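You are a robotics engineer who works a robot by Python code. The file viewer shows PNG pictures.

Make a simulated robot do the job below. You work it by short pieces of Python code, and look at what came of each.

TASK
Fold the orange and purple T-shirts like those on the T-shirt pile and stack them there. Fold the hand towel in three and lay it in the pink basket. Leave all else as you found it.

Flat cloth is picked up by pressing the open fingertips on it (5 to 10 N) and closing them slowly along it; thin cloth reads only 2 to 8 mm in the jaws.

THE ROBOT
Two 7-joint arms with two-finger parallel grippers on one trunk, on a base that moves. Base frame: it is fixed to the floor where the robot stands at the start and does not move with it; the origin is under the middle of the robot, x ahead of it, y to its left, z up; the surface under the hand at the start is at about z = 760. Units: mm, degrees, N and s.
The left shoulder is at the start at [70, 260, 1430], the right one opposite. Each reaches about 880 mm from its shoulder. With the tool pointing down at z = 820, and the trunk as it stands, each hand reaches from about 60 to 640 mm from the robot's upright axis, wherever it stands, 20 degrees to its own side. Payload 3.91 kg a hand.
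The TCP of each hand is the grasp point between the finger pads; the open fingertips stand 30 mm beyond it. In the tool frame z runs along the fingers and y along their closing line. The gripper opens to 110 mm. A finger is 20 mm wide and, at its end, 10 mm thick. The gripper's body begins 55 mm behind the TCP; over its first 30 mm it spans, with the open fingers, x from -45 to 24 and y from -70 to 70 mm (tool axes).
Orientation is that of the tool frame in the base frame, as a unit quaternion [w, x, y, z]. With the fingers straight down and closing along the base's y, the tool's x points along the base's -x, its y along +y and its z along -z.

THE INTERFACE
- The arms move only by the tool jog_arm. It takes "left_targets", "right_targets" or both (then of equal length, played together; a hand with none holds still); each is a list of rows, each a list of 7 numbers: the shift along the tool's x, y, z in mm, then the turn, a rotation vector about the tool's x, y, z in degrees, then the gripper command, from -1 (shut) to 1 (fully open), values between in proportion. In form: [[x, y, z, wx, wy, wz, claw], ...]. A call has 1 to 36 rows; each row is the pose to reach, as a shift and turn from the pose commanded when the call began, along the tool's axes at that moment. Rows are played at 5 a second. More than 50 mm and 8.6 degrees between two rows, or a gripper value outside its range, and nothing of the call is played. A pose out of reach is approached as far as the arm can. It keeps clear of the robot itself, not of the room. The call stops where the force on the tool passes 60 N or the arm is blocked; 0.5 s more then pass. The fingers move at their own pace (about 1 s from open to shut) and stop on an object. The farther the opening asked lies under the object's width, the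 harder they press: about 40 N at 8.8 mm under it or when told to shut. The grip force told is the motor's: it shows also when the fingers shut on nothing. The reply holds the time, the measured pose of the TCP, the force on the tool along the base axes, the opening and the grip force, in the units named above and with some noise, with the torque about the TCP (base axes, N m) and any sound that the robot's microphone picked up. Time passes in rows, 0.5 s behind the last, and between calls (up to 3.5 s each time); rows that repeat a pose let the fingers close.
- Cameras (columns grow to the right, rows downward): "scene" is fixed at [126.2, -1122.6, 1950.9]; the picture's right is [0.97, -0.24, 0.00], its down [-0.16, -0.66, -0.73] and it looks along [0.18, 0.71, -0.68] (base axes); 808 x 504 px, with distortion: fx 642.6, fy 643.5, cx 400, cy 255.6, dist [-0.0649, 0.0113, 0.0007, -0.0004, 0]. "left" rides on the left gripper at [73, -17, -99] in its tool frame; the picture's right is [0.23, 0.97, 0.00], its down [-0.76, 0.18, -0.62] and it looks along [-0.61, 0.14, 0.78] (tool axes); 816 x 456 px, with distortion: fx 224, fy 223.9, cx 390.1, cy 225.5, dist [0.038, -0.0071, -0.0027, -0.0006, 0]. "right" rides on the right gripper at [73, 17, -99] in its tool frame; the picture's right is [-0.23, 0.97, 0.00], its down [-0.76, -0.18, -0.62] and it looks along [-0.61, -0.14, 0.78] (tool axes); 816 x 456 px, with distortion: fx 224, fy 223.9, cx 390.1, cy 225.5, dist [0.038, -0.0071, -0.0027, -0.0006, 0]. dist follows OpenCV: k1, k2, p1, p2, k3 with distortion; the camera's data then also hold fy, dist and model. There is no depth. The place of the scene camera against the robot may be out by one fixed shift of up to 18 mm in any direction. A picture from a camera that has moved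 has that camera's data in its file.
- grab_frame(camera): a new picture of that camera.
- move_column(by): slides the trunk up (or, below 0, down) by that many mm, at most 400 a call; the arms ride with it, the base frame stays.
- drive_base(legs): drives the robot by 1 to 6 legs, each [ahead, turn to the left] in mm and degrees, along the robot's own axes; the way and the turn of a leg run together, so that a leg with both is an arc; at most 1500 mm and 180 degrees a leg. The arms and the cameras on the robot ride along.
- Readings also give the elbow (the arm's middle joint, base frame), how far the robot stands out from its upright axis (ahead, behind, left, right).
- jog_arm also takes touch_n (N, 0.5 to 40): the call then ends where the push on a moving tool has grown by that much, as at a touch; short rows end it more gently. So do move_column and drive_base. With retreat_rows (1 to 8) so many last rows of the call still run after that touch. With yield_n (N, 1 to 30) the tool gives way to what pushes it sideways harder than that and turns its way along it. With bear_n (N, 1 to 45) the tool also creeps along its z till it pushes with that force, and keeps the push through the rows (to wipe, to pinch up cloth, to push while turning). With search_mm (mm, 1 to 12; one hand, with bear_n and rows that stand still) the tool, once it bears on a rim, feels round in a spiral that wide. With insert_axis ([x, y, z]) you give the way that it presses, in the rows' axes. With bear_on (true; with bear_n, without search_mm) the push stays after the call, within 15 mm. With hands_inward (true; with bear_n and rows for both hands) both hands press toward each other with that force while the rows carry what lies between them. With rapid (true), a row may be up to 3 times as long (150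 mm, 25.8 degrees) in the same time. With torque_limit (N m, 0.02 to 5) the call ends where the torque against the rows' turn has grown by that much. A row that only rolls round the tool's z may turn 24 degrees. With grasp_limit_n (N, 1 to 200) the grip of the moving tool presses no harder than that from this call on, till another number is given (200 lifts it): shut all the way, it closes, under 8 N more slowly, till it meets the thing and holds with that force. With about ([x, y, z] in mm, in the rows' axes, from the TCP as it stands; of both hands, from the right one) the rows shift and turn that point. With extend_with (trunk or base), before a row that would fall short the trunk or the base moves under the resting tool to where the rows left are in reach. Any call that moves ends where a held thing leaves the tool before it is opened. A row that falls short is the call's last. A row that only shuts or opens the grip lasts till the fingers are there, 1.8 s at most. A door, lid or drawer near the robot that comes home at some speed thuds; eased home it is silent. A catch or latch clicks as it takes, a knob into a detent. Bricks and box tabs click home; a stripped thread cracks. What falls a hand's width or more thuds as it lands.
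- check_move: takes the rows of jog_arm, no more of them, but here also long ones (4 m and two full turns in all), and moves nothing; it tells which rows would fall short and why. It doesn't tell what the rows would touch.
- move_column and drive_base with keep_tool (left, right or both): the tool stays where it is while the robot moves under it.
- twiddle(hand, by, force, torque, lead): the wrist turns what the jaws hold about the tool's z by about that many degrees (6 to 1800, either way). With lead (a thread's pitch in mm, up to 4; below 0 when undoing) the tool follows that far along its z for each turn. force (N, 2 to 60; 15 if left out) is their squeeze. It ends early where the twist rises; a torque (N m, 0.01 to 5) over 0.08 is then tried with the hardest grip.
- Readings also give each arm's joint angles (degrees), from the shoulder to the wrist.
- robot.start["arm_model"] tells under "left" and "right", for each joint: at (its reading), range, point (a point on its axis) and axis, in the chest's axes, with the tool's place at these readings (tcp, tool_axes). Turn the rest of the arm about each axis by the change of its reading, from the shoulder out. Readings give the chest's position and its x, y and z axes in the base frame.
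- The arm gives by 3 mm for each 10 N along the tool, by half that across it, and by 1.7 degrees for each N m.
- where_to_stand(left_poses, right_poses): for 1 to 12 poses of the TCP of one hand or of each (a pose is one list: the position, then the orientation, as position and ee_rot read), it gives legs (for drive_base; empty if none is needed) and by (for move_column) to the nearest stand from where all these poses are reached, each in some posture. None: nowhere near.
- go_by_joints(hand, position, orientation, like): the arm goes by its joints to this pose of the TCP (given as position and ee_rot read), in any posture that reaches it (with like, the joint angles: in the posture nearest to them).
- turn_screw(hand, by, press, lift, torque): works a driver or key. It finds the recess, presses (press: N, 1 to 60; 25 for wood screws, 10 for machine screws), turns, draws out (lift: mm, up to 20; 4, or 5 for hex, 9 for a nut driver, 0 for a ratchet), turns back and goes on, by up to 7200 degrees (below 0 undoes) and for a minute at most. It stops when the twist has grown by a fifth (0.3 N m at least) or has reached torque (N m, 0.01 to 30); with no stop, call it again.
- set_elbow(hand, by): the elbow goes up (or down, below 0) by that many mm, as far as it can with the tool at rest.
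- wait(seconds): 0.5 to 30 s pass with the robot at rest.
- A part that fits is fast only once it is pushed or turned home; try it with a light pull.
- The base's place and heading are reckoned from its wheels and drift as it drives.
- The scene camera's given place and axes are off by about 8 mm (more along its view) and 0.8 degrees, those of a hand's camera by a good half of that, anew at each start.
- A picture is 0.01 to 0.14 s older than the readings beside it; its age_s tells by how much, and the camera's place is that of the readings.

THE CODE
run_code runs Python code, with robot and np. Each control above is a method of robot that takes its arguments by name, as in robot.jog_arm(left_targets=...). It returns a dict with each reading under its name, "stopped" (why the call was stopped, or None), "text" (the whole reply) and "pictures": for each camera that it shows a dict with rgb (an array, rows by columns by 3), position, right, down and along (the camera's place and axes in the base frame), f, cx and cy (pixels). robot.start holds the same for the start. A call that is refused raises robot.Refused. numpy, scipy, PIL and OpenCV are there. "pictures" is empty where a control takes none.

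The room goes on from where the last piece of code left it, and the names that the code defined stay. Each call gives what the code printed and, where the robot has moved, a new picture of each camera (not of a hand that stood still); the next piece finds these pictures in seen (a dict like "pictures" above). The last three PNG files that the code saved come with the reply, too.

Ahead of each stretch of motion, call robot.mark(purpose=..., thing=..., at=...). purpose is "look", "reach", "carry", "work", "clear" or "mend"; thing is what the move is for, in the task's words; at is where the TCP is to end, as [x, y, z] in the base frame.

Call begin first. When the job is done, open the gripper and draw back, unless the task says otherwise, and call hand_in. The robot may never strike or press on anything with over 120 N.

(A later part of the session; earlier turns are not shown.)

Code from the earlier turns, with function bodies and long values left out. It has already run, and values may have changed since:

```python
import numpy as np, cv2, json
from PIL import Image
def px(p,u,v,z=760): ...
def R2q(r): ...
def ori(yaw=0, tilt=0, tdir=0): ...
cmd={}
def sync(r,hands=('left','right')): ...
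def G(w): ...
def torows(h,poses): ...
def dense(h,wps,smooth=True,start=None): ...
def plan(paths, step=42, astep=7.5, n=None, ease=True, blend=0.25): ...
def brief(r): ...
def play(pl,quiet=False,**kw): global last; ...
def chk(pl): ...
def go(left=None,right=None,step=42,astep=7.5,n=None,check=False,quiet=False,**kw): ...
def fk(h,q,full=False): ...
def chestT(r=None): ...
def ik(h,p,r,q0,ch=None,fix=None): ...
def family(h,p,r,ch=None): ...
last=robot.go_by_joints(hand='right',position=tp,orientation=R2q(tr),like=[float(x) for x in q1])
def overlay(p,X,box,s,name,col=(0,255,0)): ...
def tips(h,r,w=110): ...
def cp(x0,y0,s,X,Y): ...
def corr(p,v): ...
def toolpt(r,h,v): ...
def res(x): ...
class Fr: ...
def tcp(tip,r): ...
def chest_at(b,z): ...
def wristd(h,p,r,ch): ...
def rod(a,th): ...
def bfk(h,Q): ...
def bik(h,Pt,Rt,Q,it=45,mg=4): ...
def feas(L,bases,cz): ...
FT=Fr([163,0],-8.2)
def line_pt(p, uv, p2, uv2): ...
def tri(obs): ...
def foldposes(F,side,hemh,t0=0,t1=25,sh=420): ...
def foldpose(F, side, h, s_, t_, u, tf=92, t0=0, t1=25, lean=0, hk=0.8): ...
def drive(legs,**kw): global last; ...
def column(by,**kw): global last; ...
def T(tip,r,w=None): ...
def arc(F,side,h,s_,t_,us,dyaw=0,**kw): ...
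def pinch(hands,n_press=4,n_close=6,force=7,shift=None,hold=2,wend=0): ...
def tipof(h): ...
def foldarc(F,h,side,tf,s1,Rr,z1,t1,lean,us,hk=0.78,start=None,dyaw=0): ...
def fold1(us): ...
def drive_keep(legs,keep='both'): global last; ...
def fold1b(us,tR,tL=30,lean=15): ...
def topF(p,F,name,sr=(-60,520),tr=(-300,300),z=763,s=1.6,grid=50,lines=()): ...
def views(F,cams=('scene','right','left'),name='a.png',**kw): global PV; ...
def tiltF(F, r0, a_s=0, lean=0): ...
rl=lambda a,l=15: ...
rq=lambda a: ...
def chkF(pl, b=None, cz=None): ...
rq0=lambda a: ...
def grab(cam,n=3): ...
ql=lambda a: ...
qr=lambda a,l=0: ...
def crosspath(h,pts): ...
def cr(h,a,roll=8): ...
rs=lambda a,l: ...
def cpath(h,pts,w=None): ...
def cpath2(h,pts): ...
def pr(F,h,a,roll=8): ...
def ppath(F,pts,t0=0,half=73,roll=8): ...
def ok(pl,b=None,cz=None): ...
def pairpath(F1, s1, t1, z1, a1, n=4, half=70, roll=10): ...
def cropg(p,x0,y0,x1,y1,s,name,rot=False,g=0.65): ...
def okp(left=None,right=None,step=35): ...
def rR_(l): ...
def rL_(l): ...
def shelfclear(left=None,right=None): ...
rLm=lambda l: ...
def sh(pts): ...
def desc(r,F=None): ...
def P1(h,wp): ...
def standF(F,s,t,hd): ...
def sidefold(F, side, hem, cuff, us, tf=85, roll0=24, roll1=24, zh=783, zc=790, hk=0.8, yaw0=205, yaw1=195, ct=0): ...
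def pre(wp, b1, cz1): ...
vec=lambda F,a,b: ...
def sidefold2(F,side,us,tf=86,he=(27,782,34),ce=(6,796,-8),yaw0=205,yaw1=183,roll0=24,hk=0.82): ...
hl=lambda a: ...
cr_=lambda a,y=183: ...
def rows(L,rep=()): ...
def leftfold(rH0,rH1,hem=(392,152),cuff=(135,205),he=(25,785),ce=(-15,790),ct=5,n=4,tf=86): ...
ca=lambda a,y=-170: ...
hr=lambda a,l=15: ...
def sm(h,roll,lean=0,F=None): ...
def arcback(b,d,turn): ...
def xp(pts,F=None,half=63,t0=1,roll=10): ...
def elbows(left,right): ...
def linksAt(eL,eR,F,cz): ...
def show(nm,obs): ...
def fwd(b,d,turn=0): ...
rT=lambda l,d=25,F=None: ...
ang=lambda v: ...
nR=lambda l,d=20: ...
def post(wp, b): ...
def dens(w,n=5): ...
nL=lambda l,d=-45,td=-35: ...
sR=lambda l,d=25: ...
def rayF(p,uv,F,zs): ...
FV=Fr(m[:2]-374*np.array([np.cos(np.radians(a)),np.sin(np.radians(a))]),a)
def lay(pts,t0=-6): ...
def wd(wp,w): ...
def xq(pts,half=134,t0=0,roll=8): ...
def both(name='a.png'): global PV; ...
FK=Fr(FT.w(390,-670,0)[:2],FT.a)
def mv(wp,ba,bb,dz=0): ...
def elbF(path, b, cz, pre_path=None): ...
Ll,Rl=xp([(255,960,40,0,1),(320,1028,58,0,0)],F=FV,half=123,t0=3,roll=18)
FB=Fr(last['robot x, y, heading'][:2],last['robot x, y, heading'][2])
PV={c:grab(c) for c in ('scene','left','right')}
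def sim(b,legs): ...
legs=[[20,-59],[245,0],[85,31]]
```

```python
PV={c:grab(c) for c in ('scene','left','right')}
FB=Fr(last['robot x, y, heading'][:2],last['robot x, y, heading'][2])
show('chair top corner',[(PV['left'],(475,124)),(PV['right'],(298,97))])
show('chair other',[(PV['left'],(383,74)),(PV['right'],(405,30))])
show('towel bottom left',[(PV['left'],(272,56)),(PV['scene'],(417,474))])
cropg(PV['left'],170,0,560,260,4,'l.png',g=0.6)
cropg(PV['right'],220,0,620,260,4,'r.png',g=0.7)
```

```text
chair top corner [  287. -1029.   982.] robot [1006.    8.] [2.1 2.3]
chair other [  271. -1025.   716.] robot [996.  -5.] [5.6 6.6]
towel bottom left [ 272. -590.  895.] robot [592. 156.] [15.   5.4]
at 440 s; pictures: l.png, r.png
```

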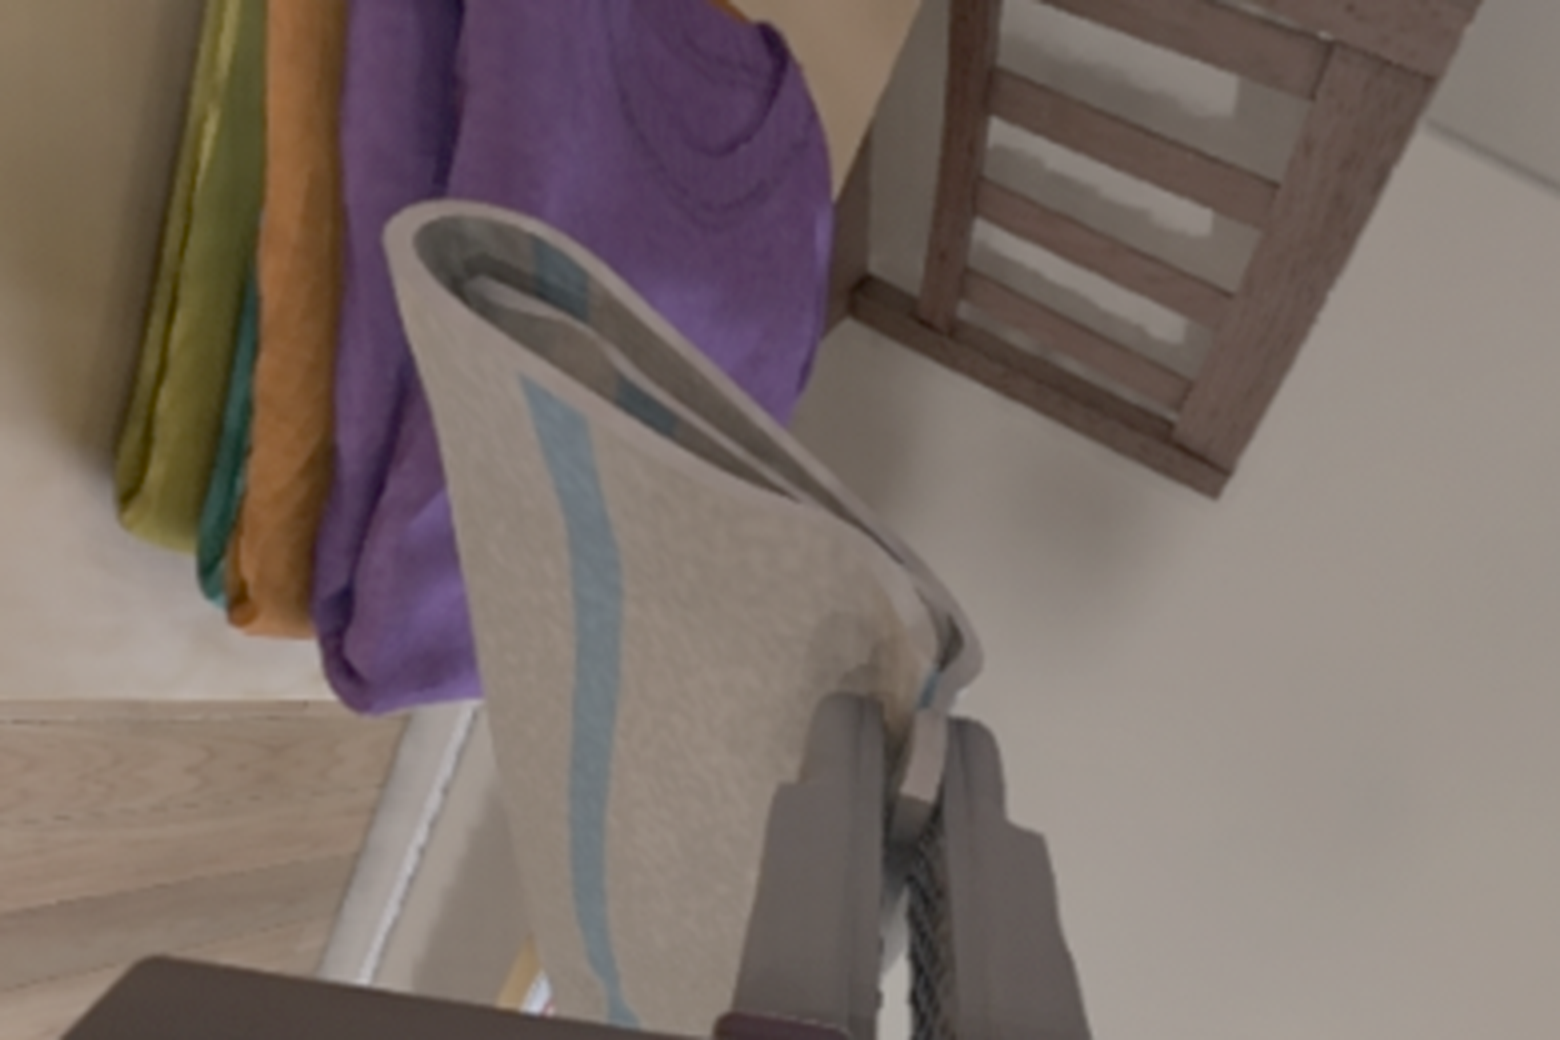

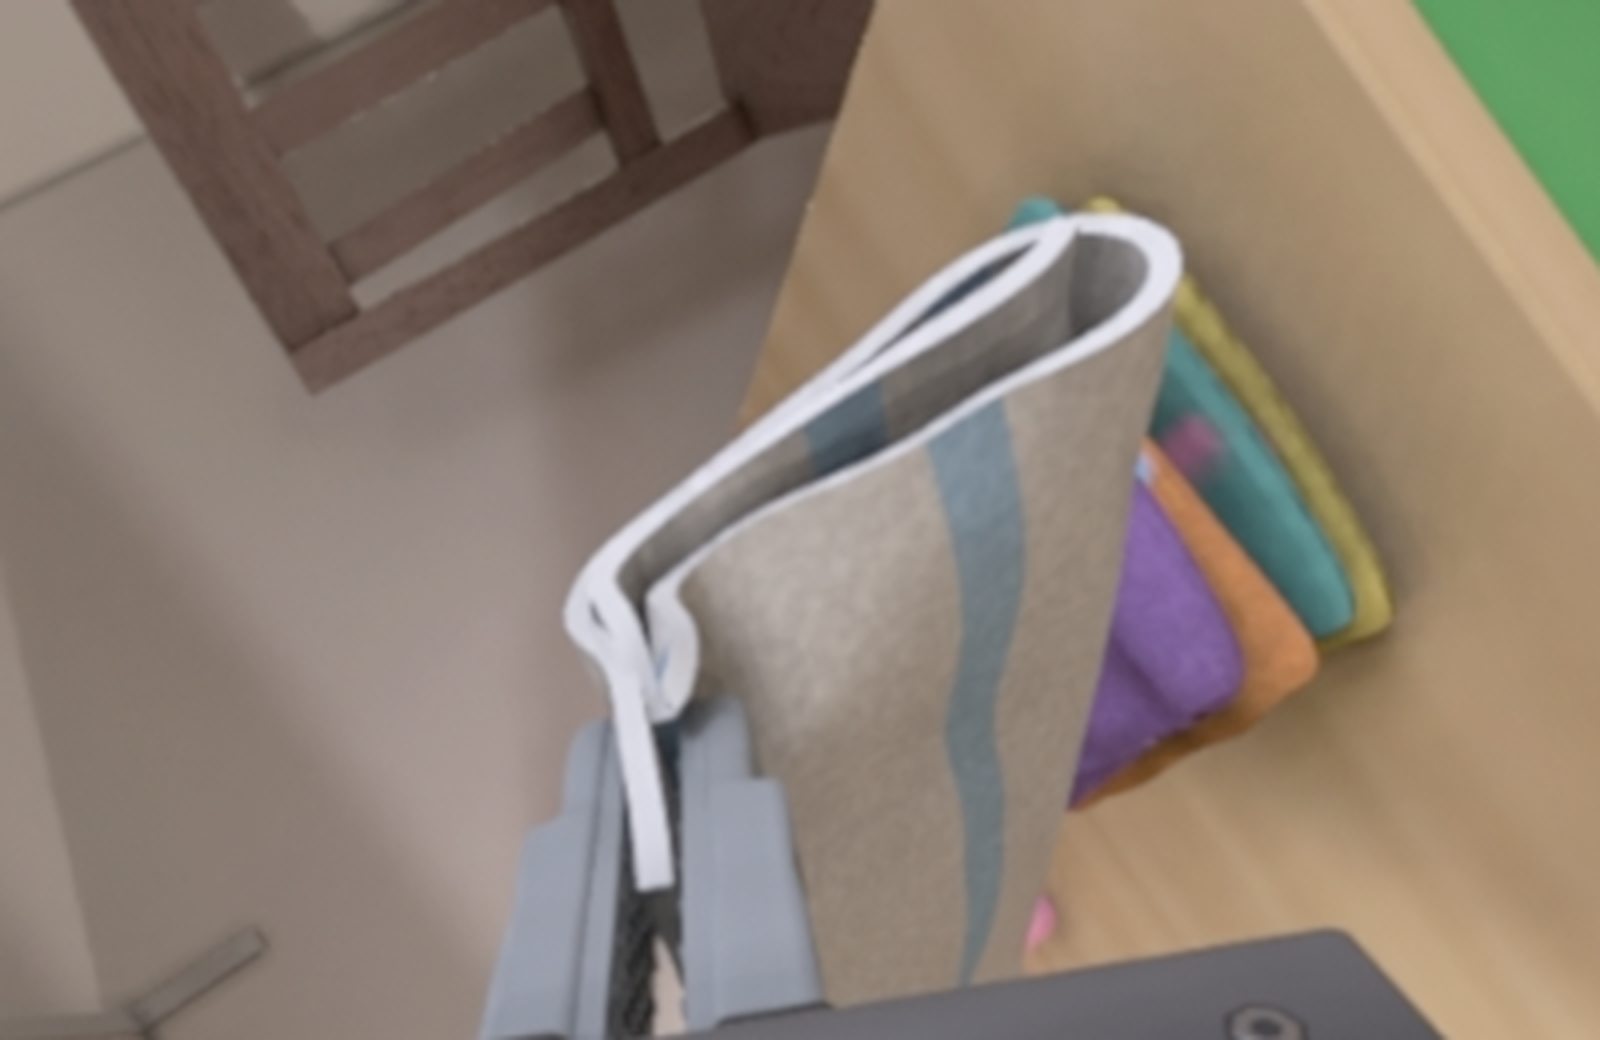

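```python
legs=[[242,0],[80,32]]
print(np.round(sim(last['robot x, y, heading'],legs)))
drive(legs)
FB=Fr(last['robot x, y, heading'][:2],last['robot x, y, heading'][2])
print(FK.l(tipof('left')),FK.l(tipof('right')),FT.l(np.array(last['left_elbow'])))
PV={c:grab(c) for c in ('scene','left','right')}
Image.fromarray(np.vstack([(255*(PV[c]['rgb']/255.)**0.7).astype(np.uint8) for c in ('left','right')])).resize((1428,1596),Image.LANCZOS).save('h.png')
```

```text
[[  -2. -322.  -68.]
 [  46. -384.  -36.]]
t=443.8 stopped=None
 left p=[565.0, -605.5, 1039.1] F=[-1.1, -0.8, -0.5] w=6.7 f=22.1 j=[93, 33, -114, 130, -40, -69, 65] el=[636, -279, 1279]
 right p=[422.1, -830.1, 1042.3] F=[1.0, 1.6, -0.9] w=6.8 f=21.0 j=[74, 42, -90, 125, -29, -57, 29] el=[42, -998, 1197]
 base=[49.8, -387.7, -37.0] chest z=1277
 stops so far: 1
[112.51563921 109.63118139] [  10.74704028 -116.34440979] [ 508.50956941 -209.00867881]
at 445 s; pictures: scene, right, left, h.png
```

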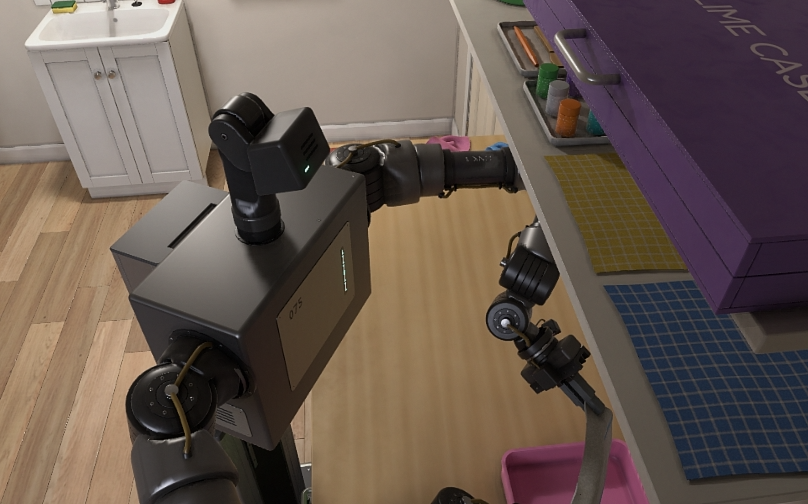

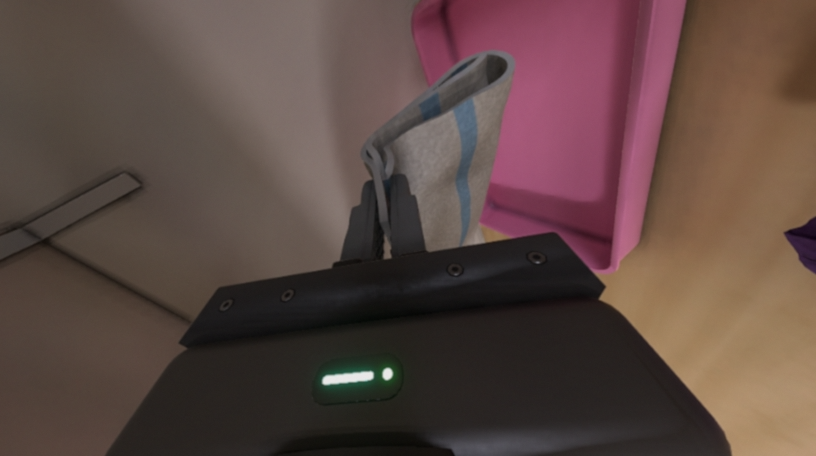

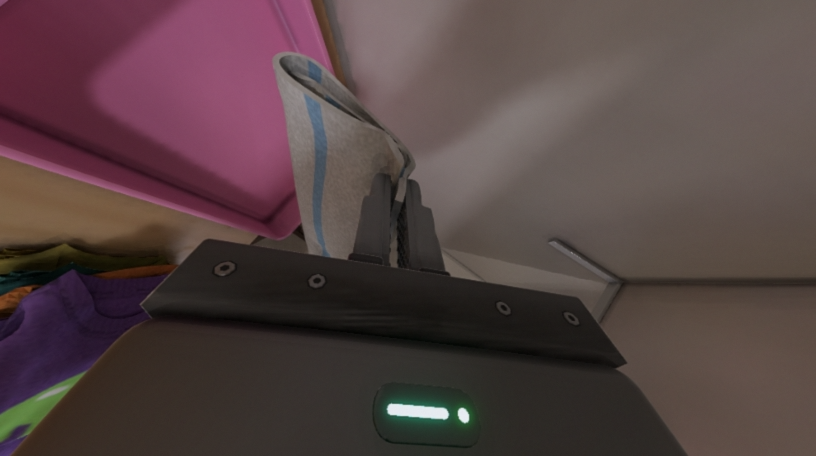

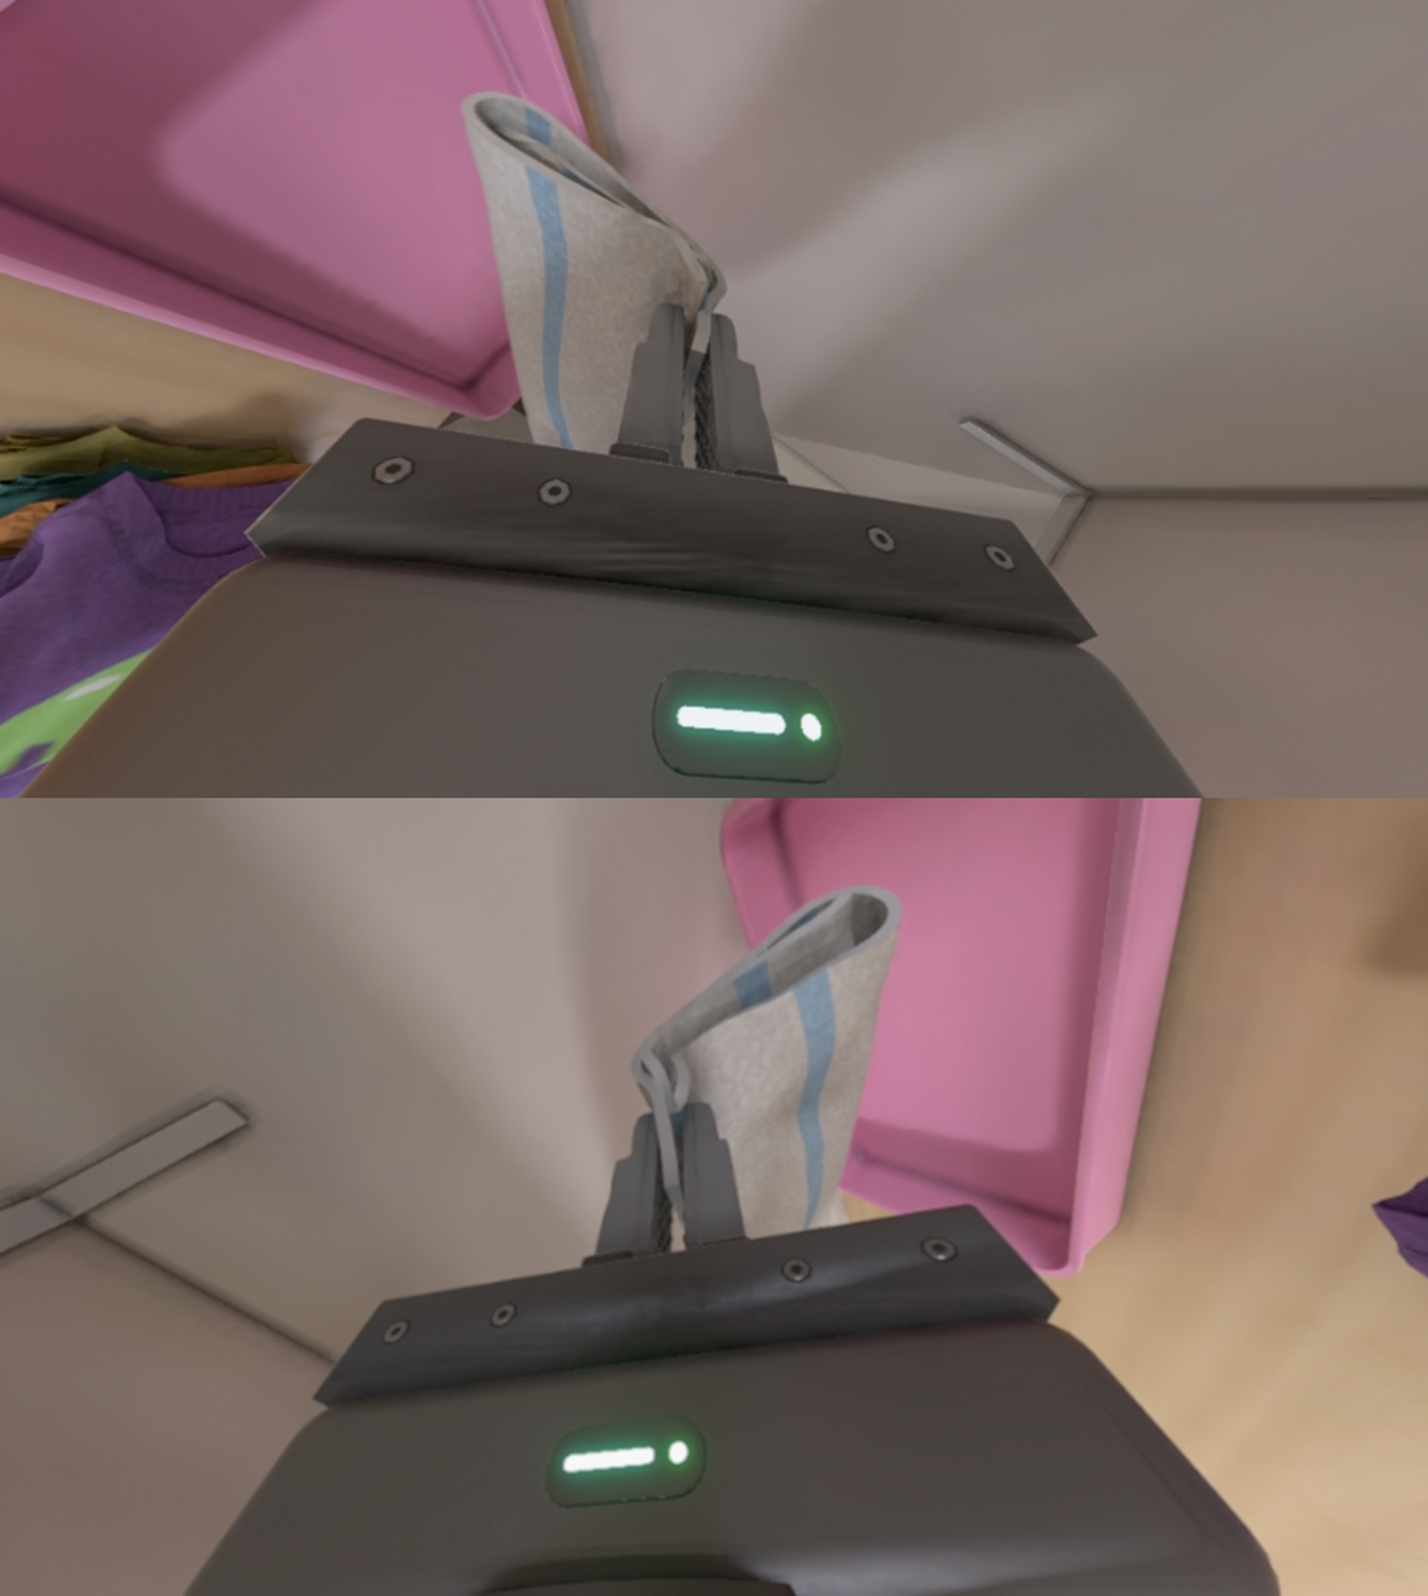

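```python
views(FK,('scene','right','left'),'a.png',sr=(-80,320),tr=(-260,260),s=1.2,z=815)
views(FK,('scene','right','left'),'b.png',sr=(-80,320),tr=(-260,260),s=1.2,z=764)
```

```text
at 445 s; pictures: a.png, b.png
```

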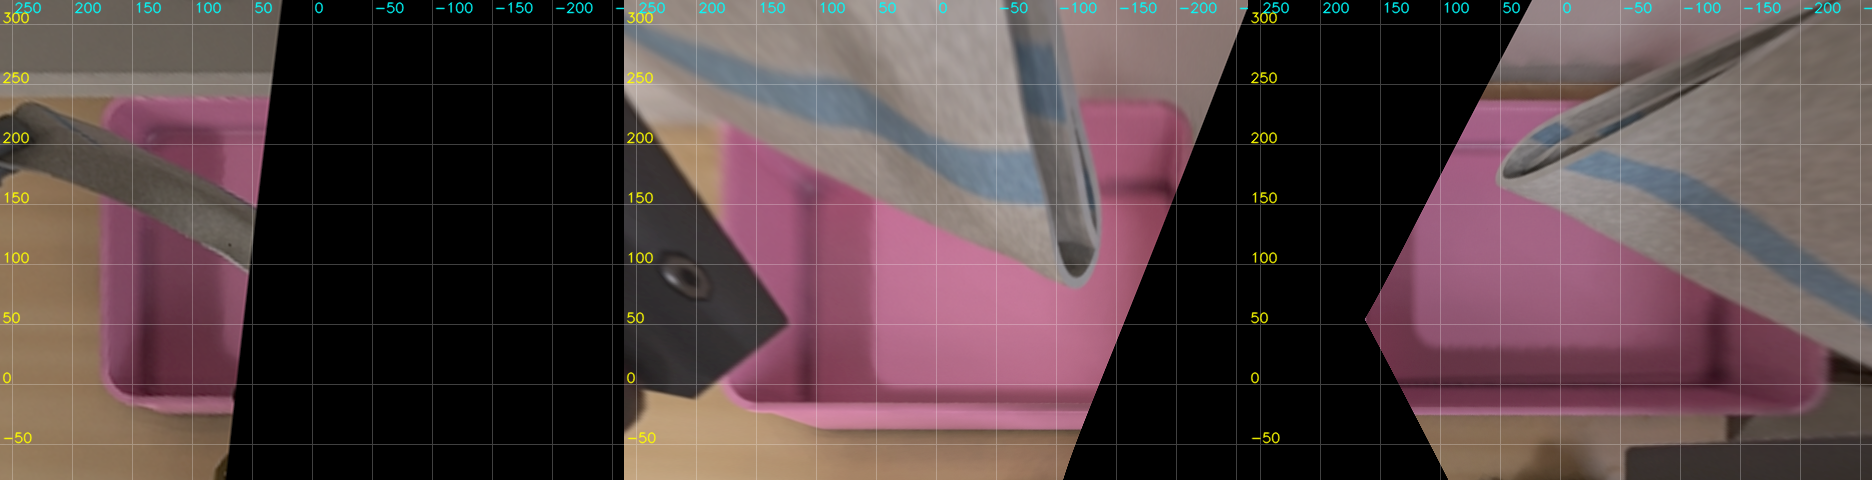

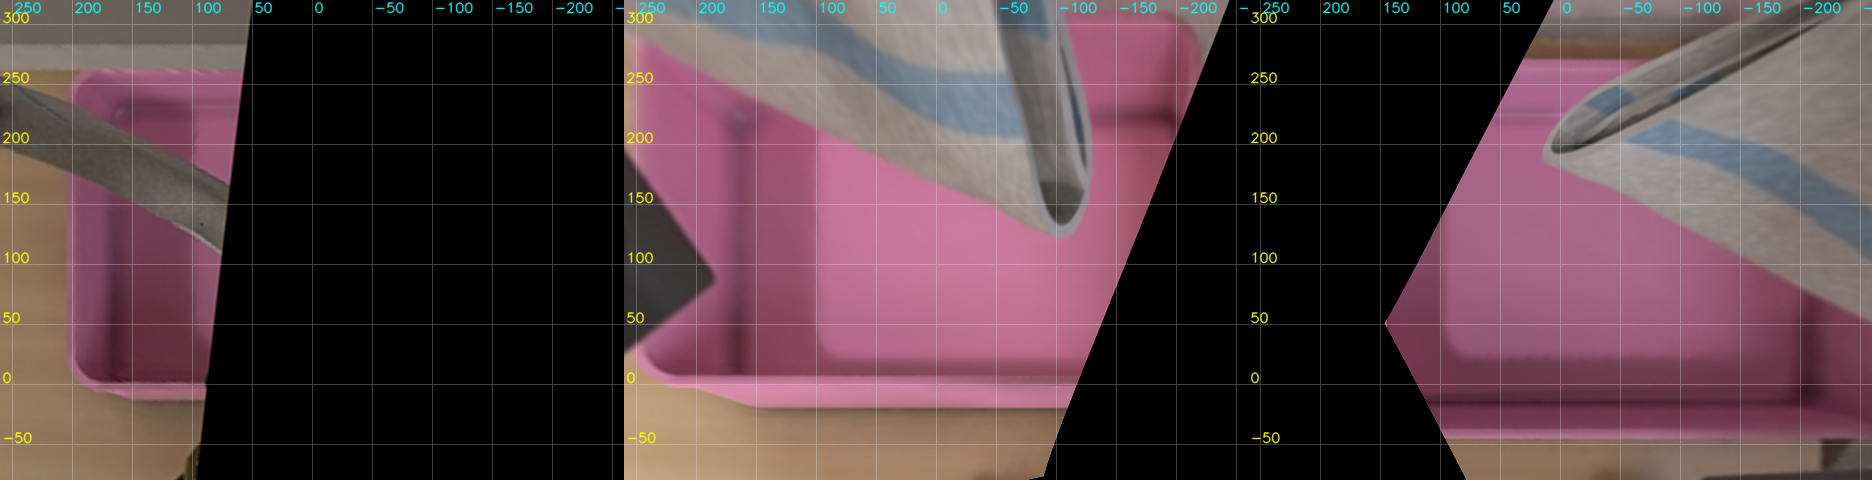

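```python
def kp(pts,half=121,t0=-21,rl=18,rr=18):
    return ([T(FK.w(q[0],t0+half,q[1]),pr(FK,'left',q[2],rl),q[3] if len(q)>3 else None) for q in pts],
            [T(FK.w(q[0],t0-half,q[1]),pr(FK,'right',q[2],rr),q[3] if len(q)>3 else None) for q in pts])
for rl in (18,25,32):
    Lk,Rk=kp([(135,985,52),(186,925,42),(184,895,36),(125,838,24),(64,786,12)],rl=rl,rr=12)
    b=last['robot x, y, heading']
    e=elbF({'left':dens([cmd['left']]+Lk,4),'right':dens([cmd['right']]+Rk,4)},b,last['chest position'][2])
    print(rl,okp(Lk,Rk),shelfclear(Lk,Rk),e['left'][::2])
```

```text
18 ok {'left': 2, 'right': 174} [(499, 1303), (466, 1322), (467, 1319), (484, 1307), (490, 1297), (492, 1289), (493, 1277), (492, 1259), (491, 1240), (488, 1220)]
25 ok {'left': 33, 'right': 174} [(505, 1286), (493, 1282), (496, 1277), (503, 1271), (504, 1262), (504, 1255), (503, 1243), (501, 1226), (498, 1208), (493, 1189)]
32 ok {'left': 47, 'right': 174} [(508, 1272), (506, 1251), (506, 1243), (505, 1236), (504, 1228), (504, 1222), (502, 1211), (499, 1195), (495, 1178), (489, 1161)]
at 445 s; pictures: scene
```

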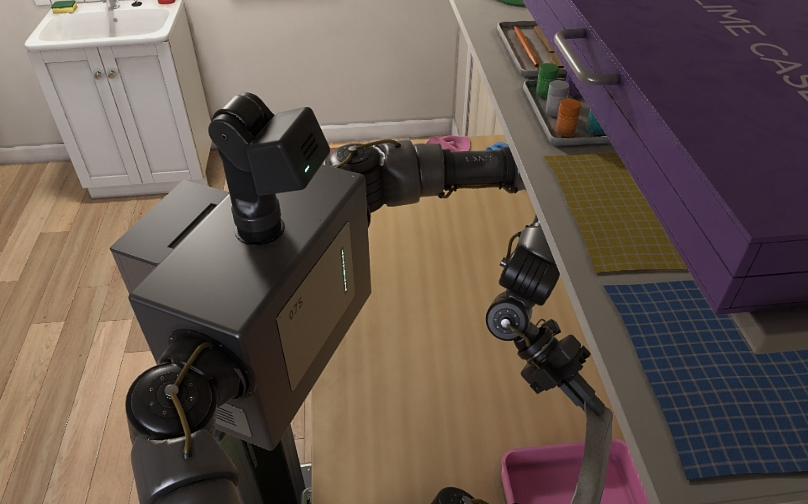

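```python
robot.mark(purpose='carry',thing='hand towel',at=[float(v) for v in FK.w(60,-21,815)])
column(-45)
Lk,Rk=kp([(140,952,50),(184,915,40)],rl=20,rr=13)
print(okp(Lk,Rk),shelfclear(Lk,Rk))
sc=shelfclear(Lk,Rk)
if okp(Lk,Rk)=='ok' and sc['left']>25:
    go(Lk,Rk,step=24,astep=5)
    views(FK,('scene','right','left'),'b.png',sr=(-80,320),tr=(-260,260),s=1.2,z=770)
```

```text
t=445.8 stopped=None
 left p=[563.7, -605.5, 994.2] F=[-0.5, -1.0, 0.2] w=6.7 f=21.7 j=[92, 33, -114, 129, -40, -69, 65] el=[637, -277, 1234]
 right p=[421.1, -829.8, 997.7] F=[-0.1, 0.3, -0.9] w=6.8 f=20.8 j=[74, 42, -90, 125, -28, -57, 29] el=[42, -996, 1151]
 base=[49.8, -387.7, -37.0] chest z=1233
 stops so far: 1
ok {'left': 52, 'right': 182}
t=449.9 stopped=None
 left p=[634.2, -634.3, 936.1] F=[-0.2, -0.4, 0.0] w=6.4 f=21.1 j=[96, 21, -119, 106, -56, -45, 102] el=[618, -353, 1258]
 right p=[597.7, -890.4, 936.6] F=[0.5, 0.8, -0.9] w=7.0 f=21.4 j=[81, 17, -92, 61, -40, 0, 8] el=[190, -926, 1173]
 base=[49.8, -387.7, -37.0] chest z=1232
 left joints allow a turn about the tool's z of: [280.0, -80.0] | right joints allow a turn about the tool's z of: [270.0, -220.0] | stops so far: 1
at 451 s; pictures: scene, right, left, b.png
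```

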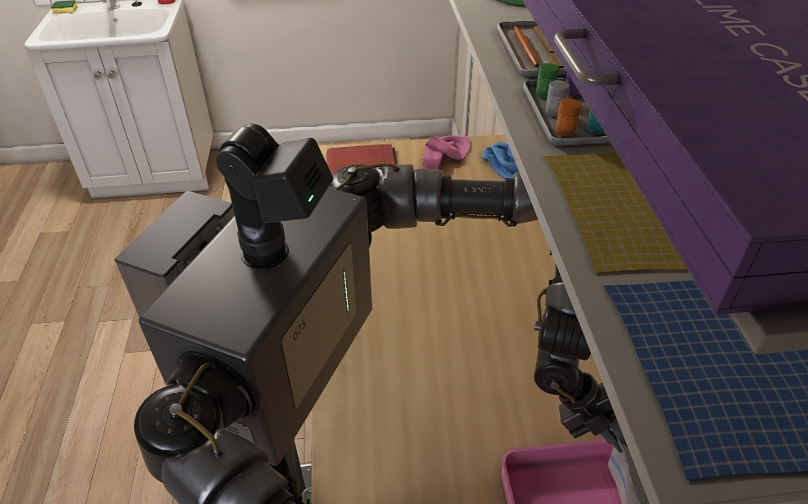

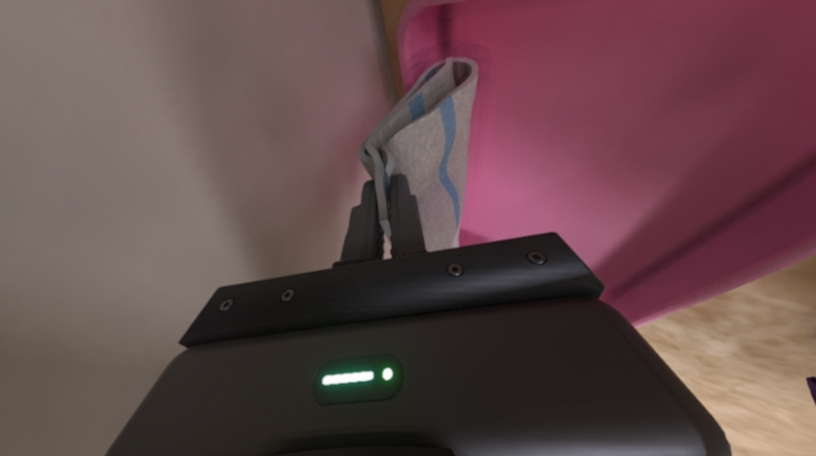

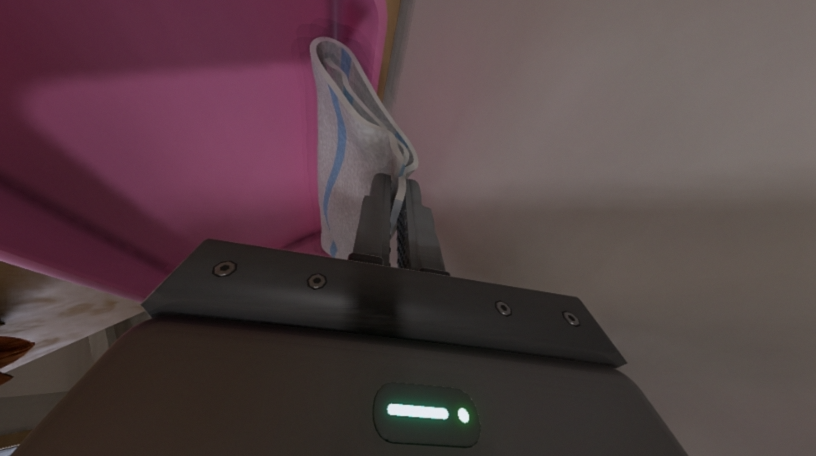

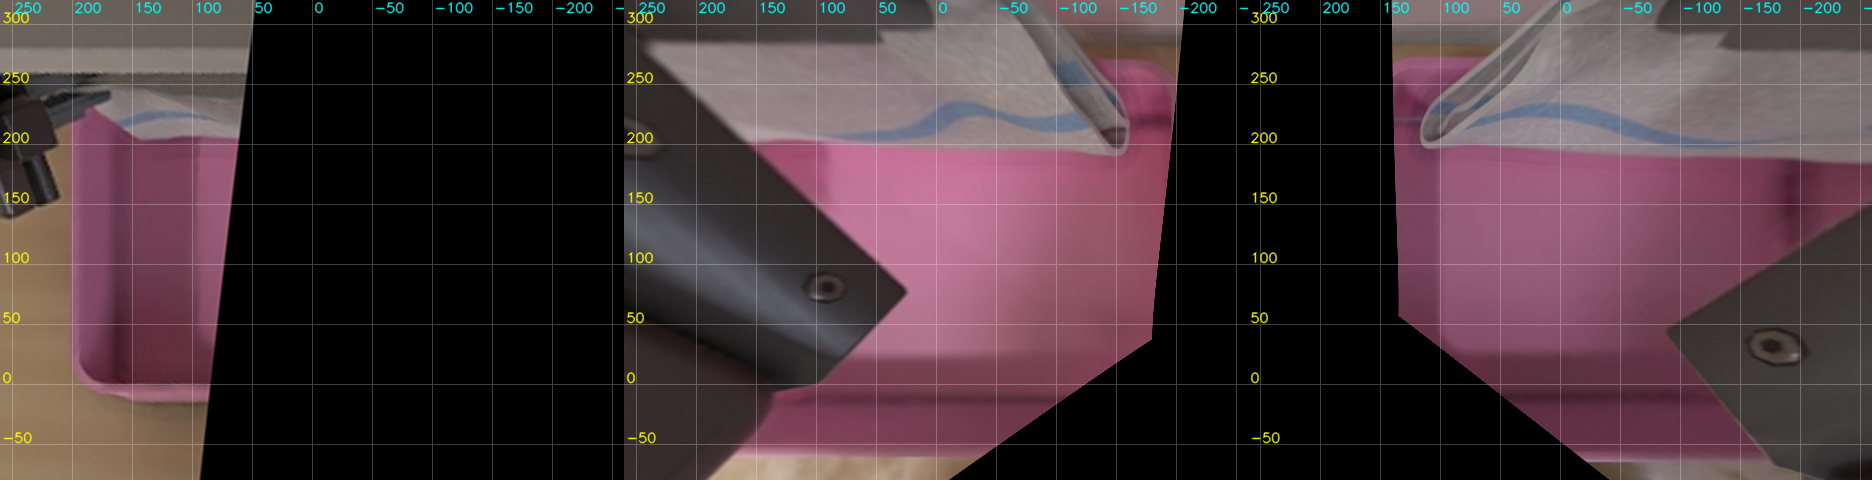

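```python
A=kp([(174,897,36)],rl=19,rr=12); B=kp([(118,842,23)],rl=15,rr=10); C=kp([(64,795,10)],rl=10,rr=8,half=122)
Lk=A[0]+B[0]+C[0]; Rk=A[1]+B[1]+C[1]
print(okp(Lk,Rk),shelfclear(Lk,Rk))
if okp(Lk,Rk)=='ok':
    go(Lk,Rk,step=20,astep=5)
    both('a.png')
    views(FK,('scene','right','left'),'b.png',sr=(-80,320),tr=(-260,260),s=1.2,z=772)
```

```text
ok {'left': 73, 'right': 188}
t=454.0 stopped=None
 left p=[528.4, -622.3, 825.1] F=[0.5, 0.0, 0.0] w=6.3 f=21.6 j=[86, 14, -116, 97, -57, -20, 108] el=[598, -393, 1192]
 right p=[491.6, -873.0, 822.6] F=[0.0, -0.3, 0.5] w=7.0 f=21.1 j=[79, 11, -102, 55, -61, 4, 15] el=[217, -897, 1156]
 base=[49.8, -387.7, -37.0] chest z=1232
 left joints allow a turn about the tool's z of: [290.0, -70.0] | right joints allow a turn about the tool's z of: [180.0, -220.0] | stops so far: 1
at 454 s; pictures: scene, right, left, a.png, b.png
```

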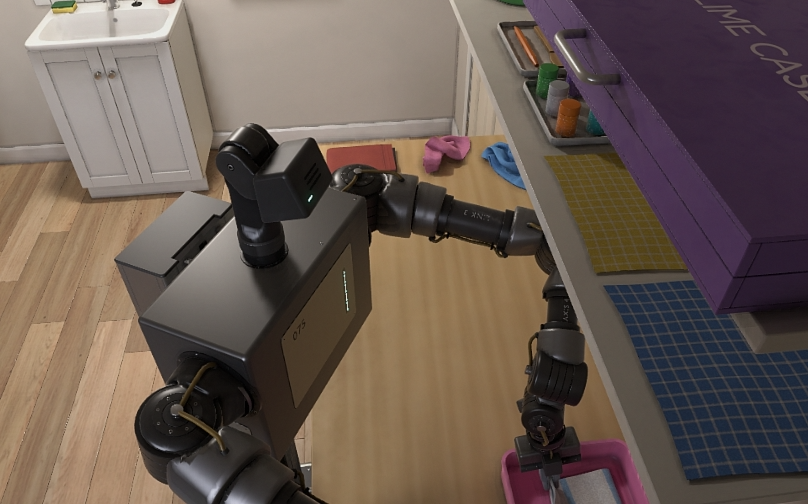

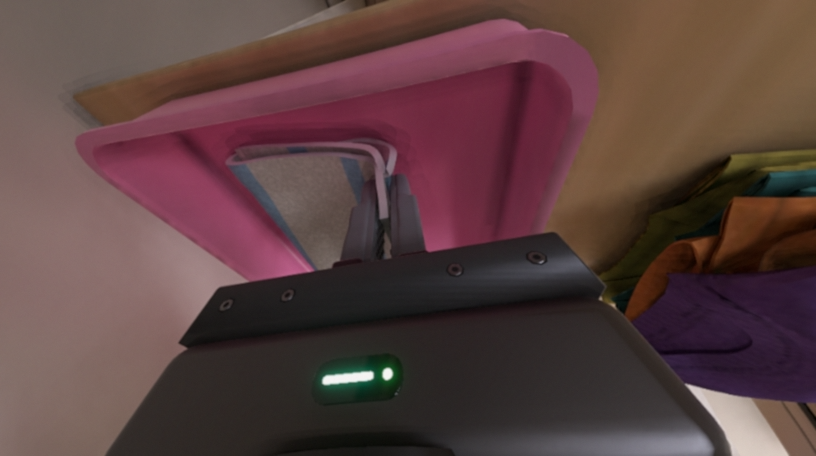

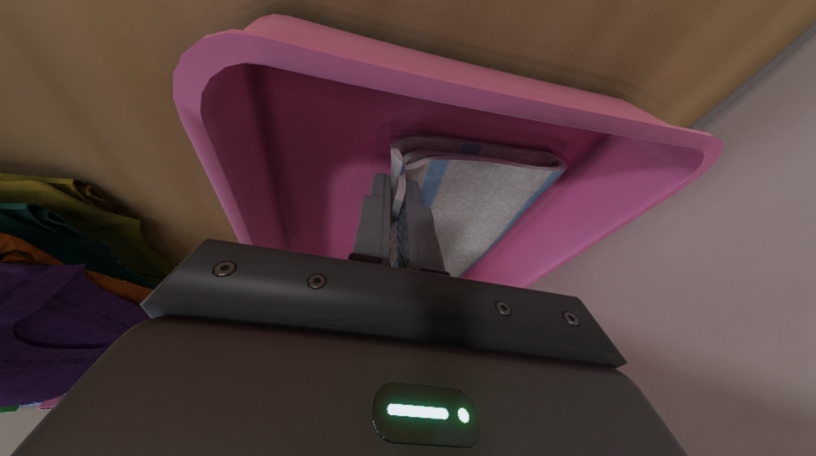

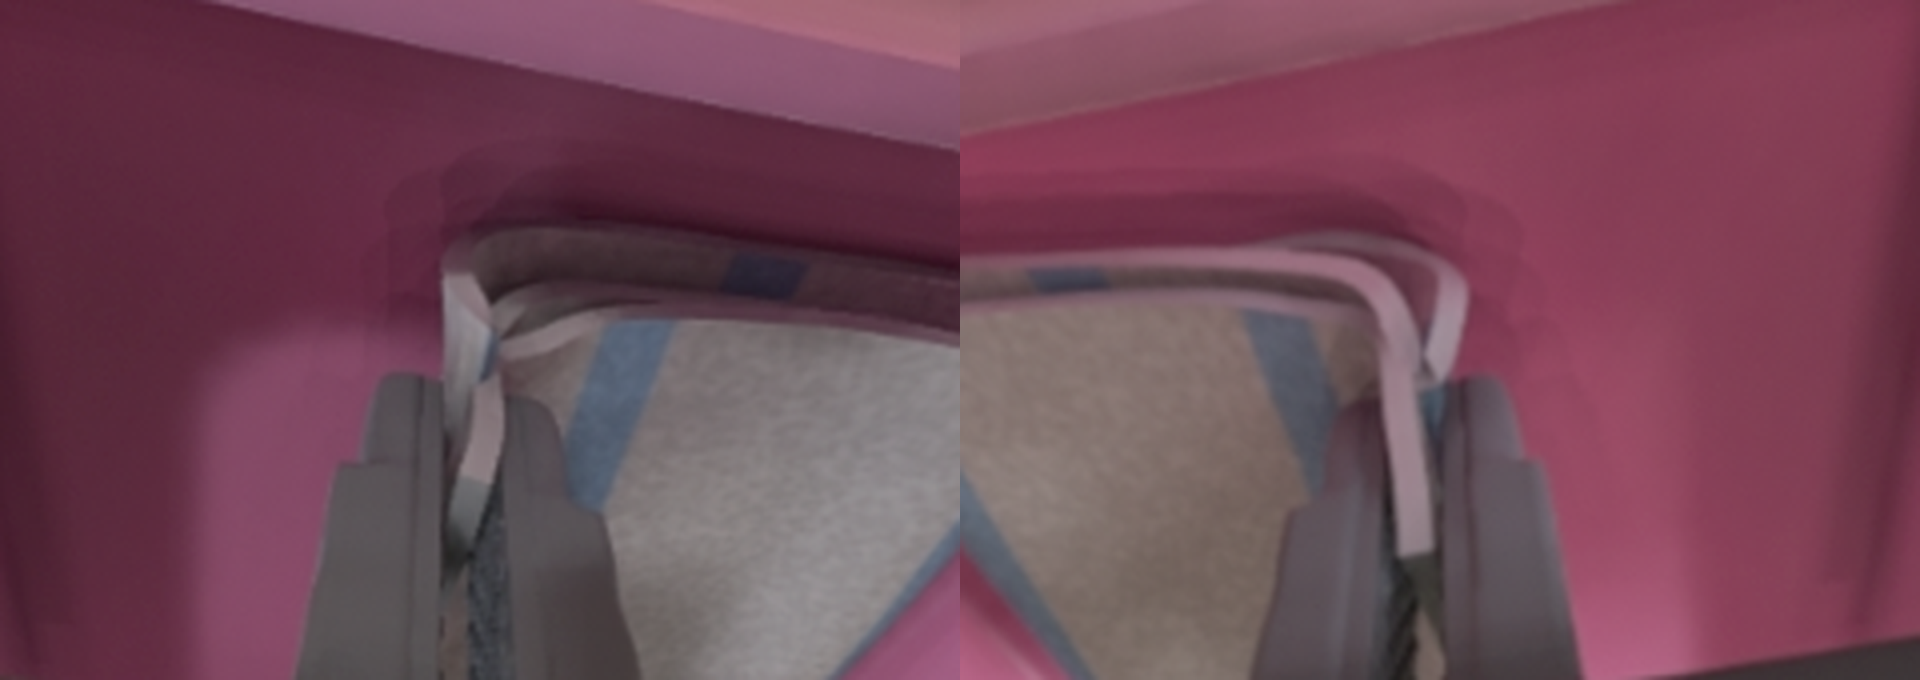

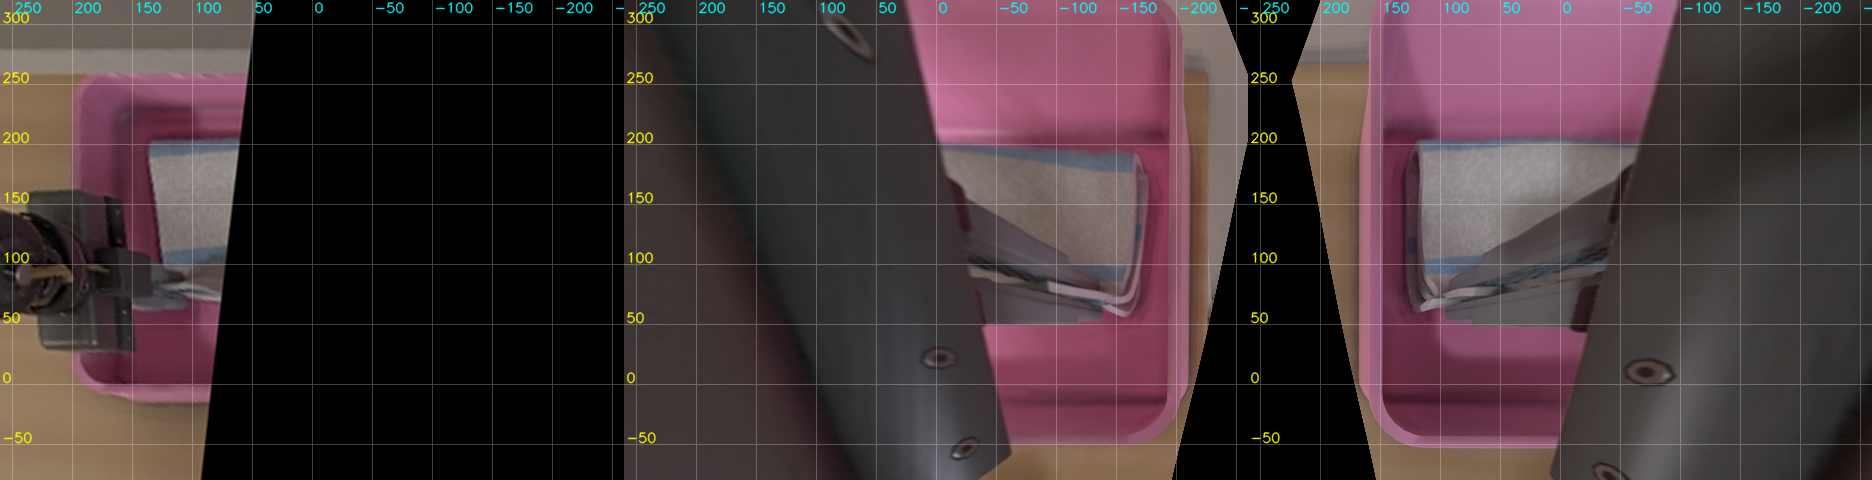

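```python
Lk,Rk=kp([(55,786,16)],rl=9,rr=8,half=122)
go(Lk,Rk,step=8,astep=4,quiet=True)
robot.mark(purpose='clear',thing='hand towel',at=[float(v) for v in FK.w(40,-21,890)])
Lo,Ro=kp([(50,787,16,18),(44,789,16,30),(40,791,16,36),(37,795,16,36),(33,803,15,36),(31,816,13,36),(33,838,11,36),(38,862,10,36)],rl=9,rr=8,half=122)
play({'left':Lo,'right':Ro})
both('a.png')
views(FK,('scene','right','left'),'b.png',sr=(-80,320),tr=(-260,260),s=1.2,z=775)
```

```text
t=457.2 stopped=None
 left p=[501.5, -618.1, 890.5] F=[-0.4, -0.6, 1.0] w=35.5 f=0.1 j=[93, 14, -112, 107, -66, -16, 120] el=[598, -400, 1239]
 right p=[465.7, -869.8, 892.7] F=[0.5, -0.5, -0.2] w=36.2 f=0.1 j=[85, 18, -97, 71, -68, 2, 23] el=[187, -933, 1192]
 base=[49.8, -387.7, -37.0] chest z=1232
 left joints allow a turn about the tool's z of: [300.0, -50.0] | right joints allow a turn about the tool's z of: [150.0, -220.0] | stops so far: 1
at 457 s; pictures: scene, right, left, a.png, b.png
```

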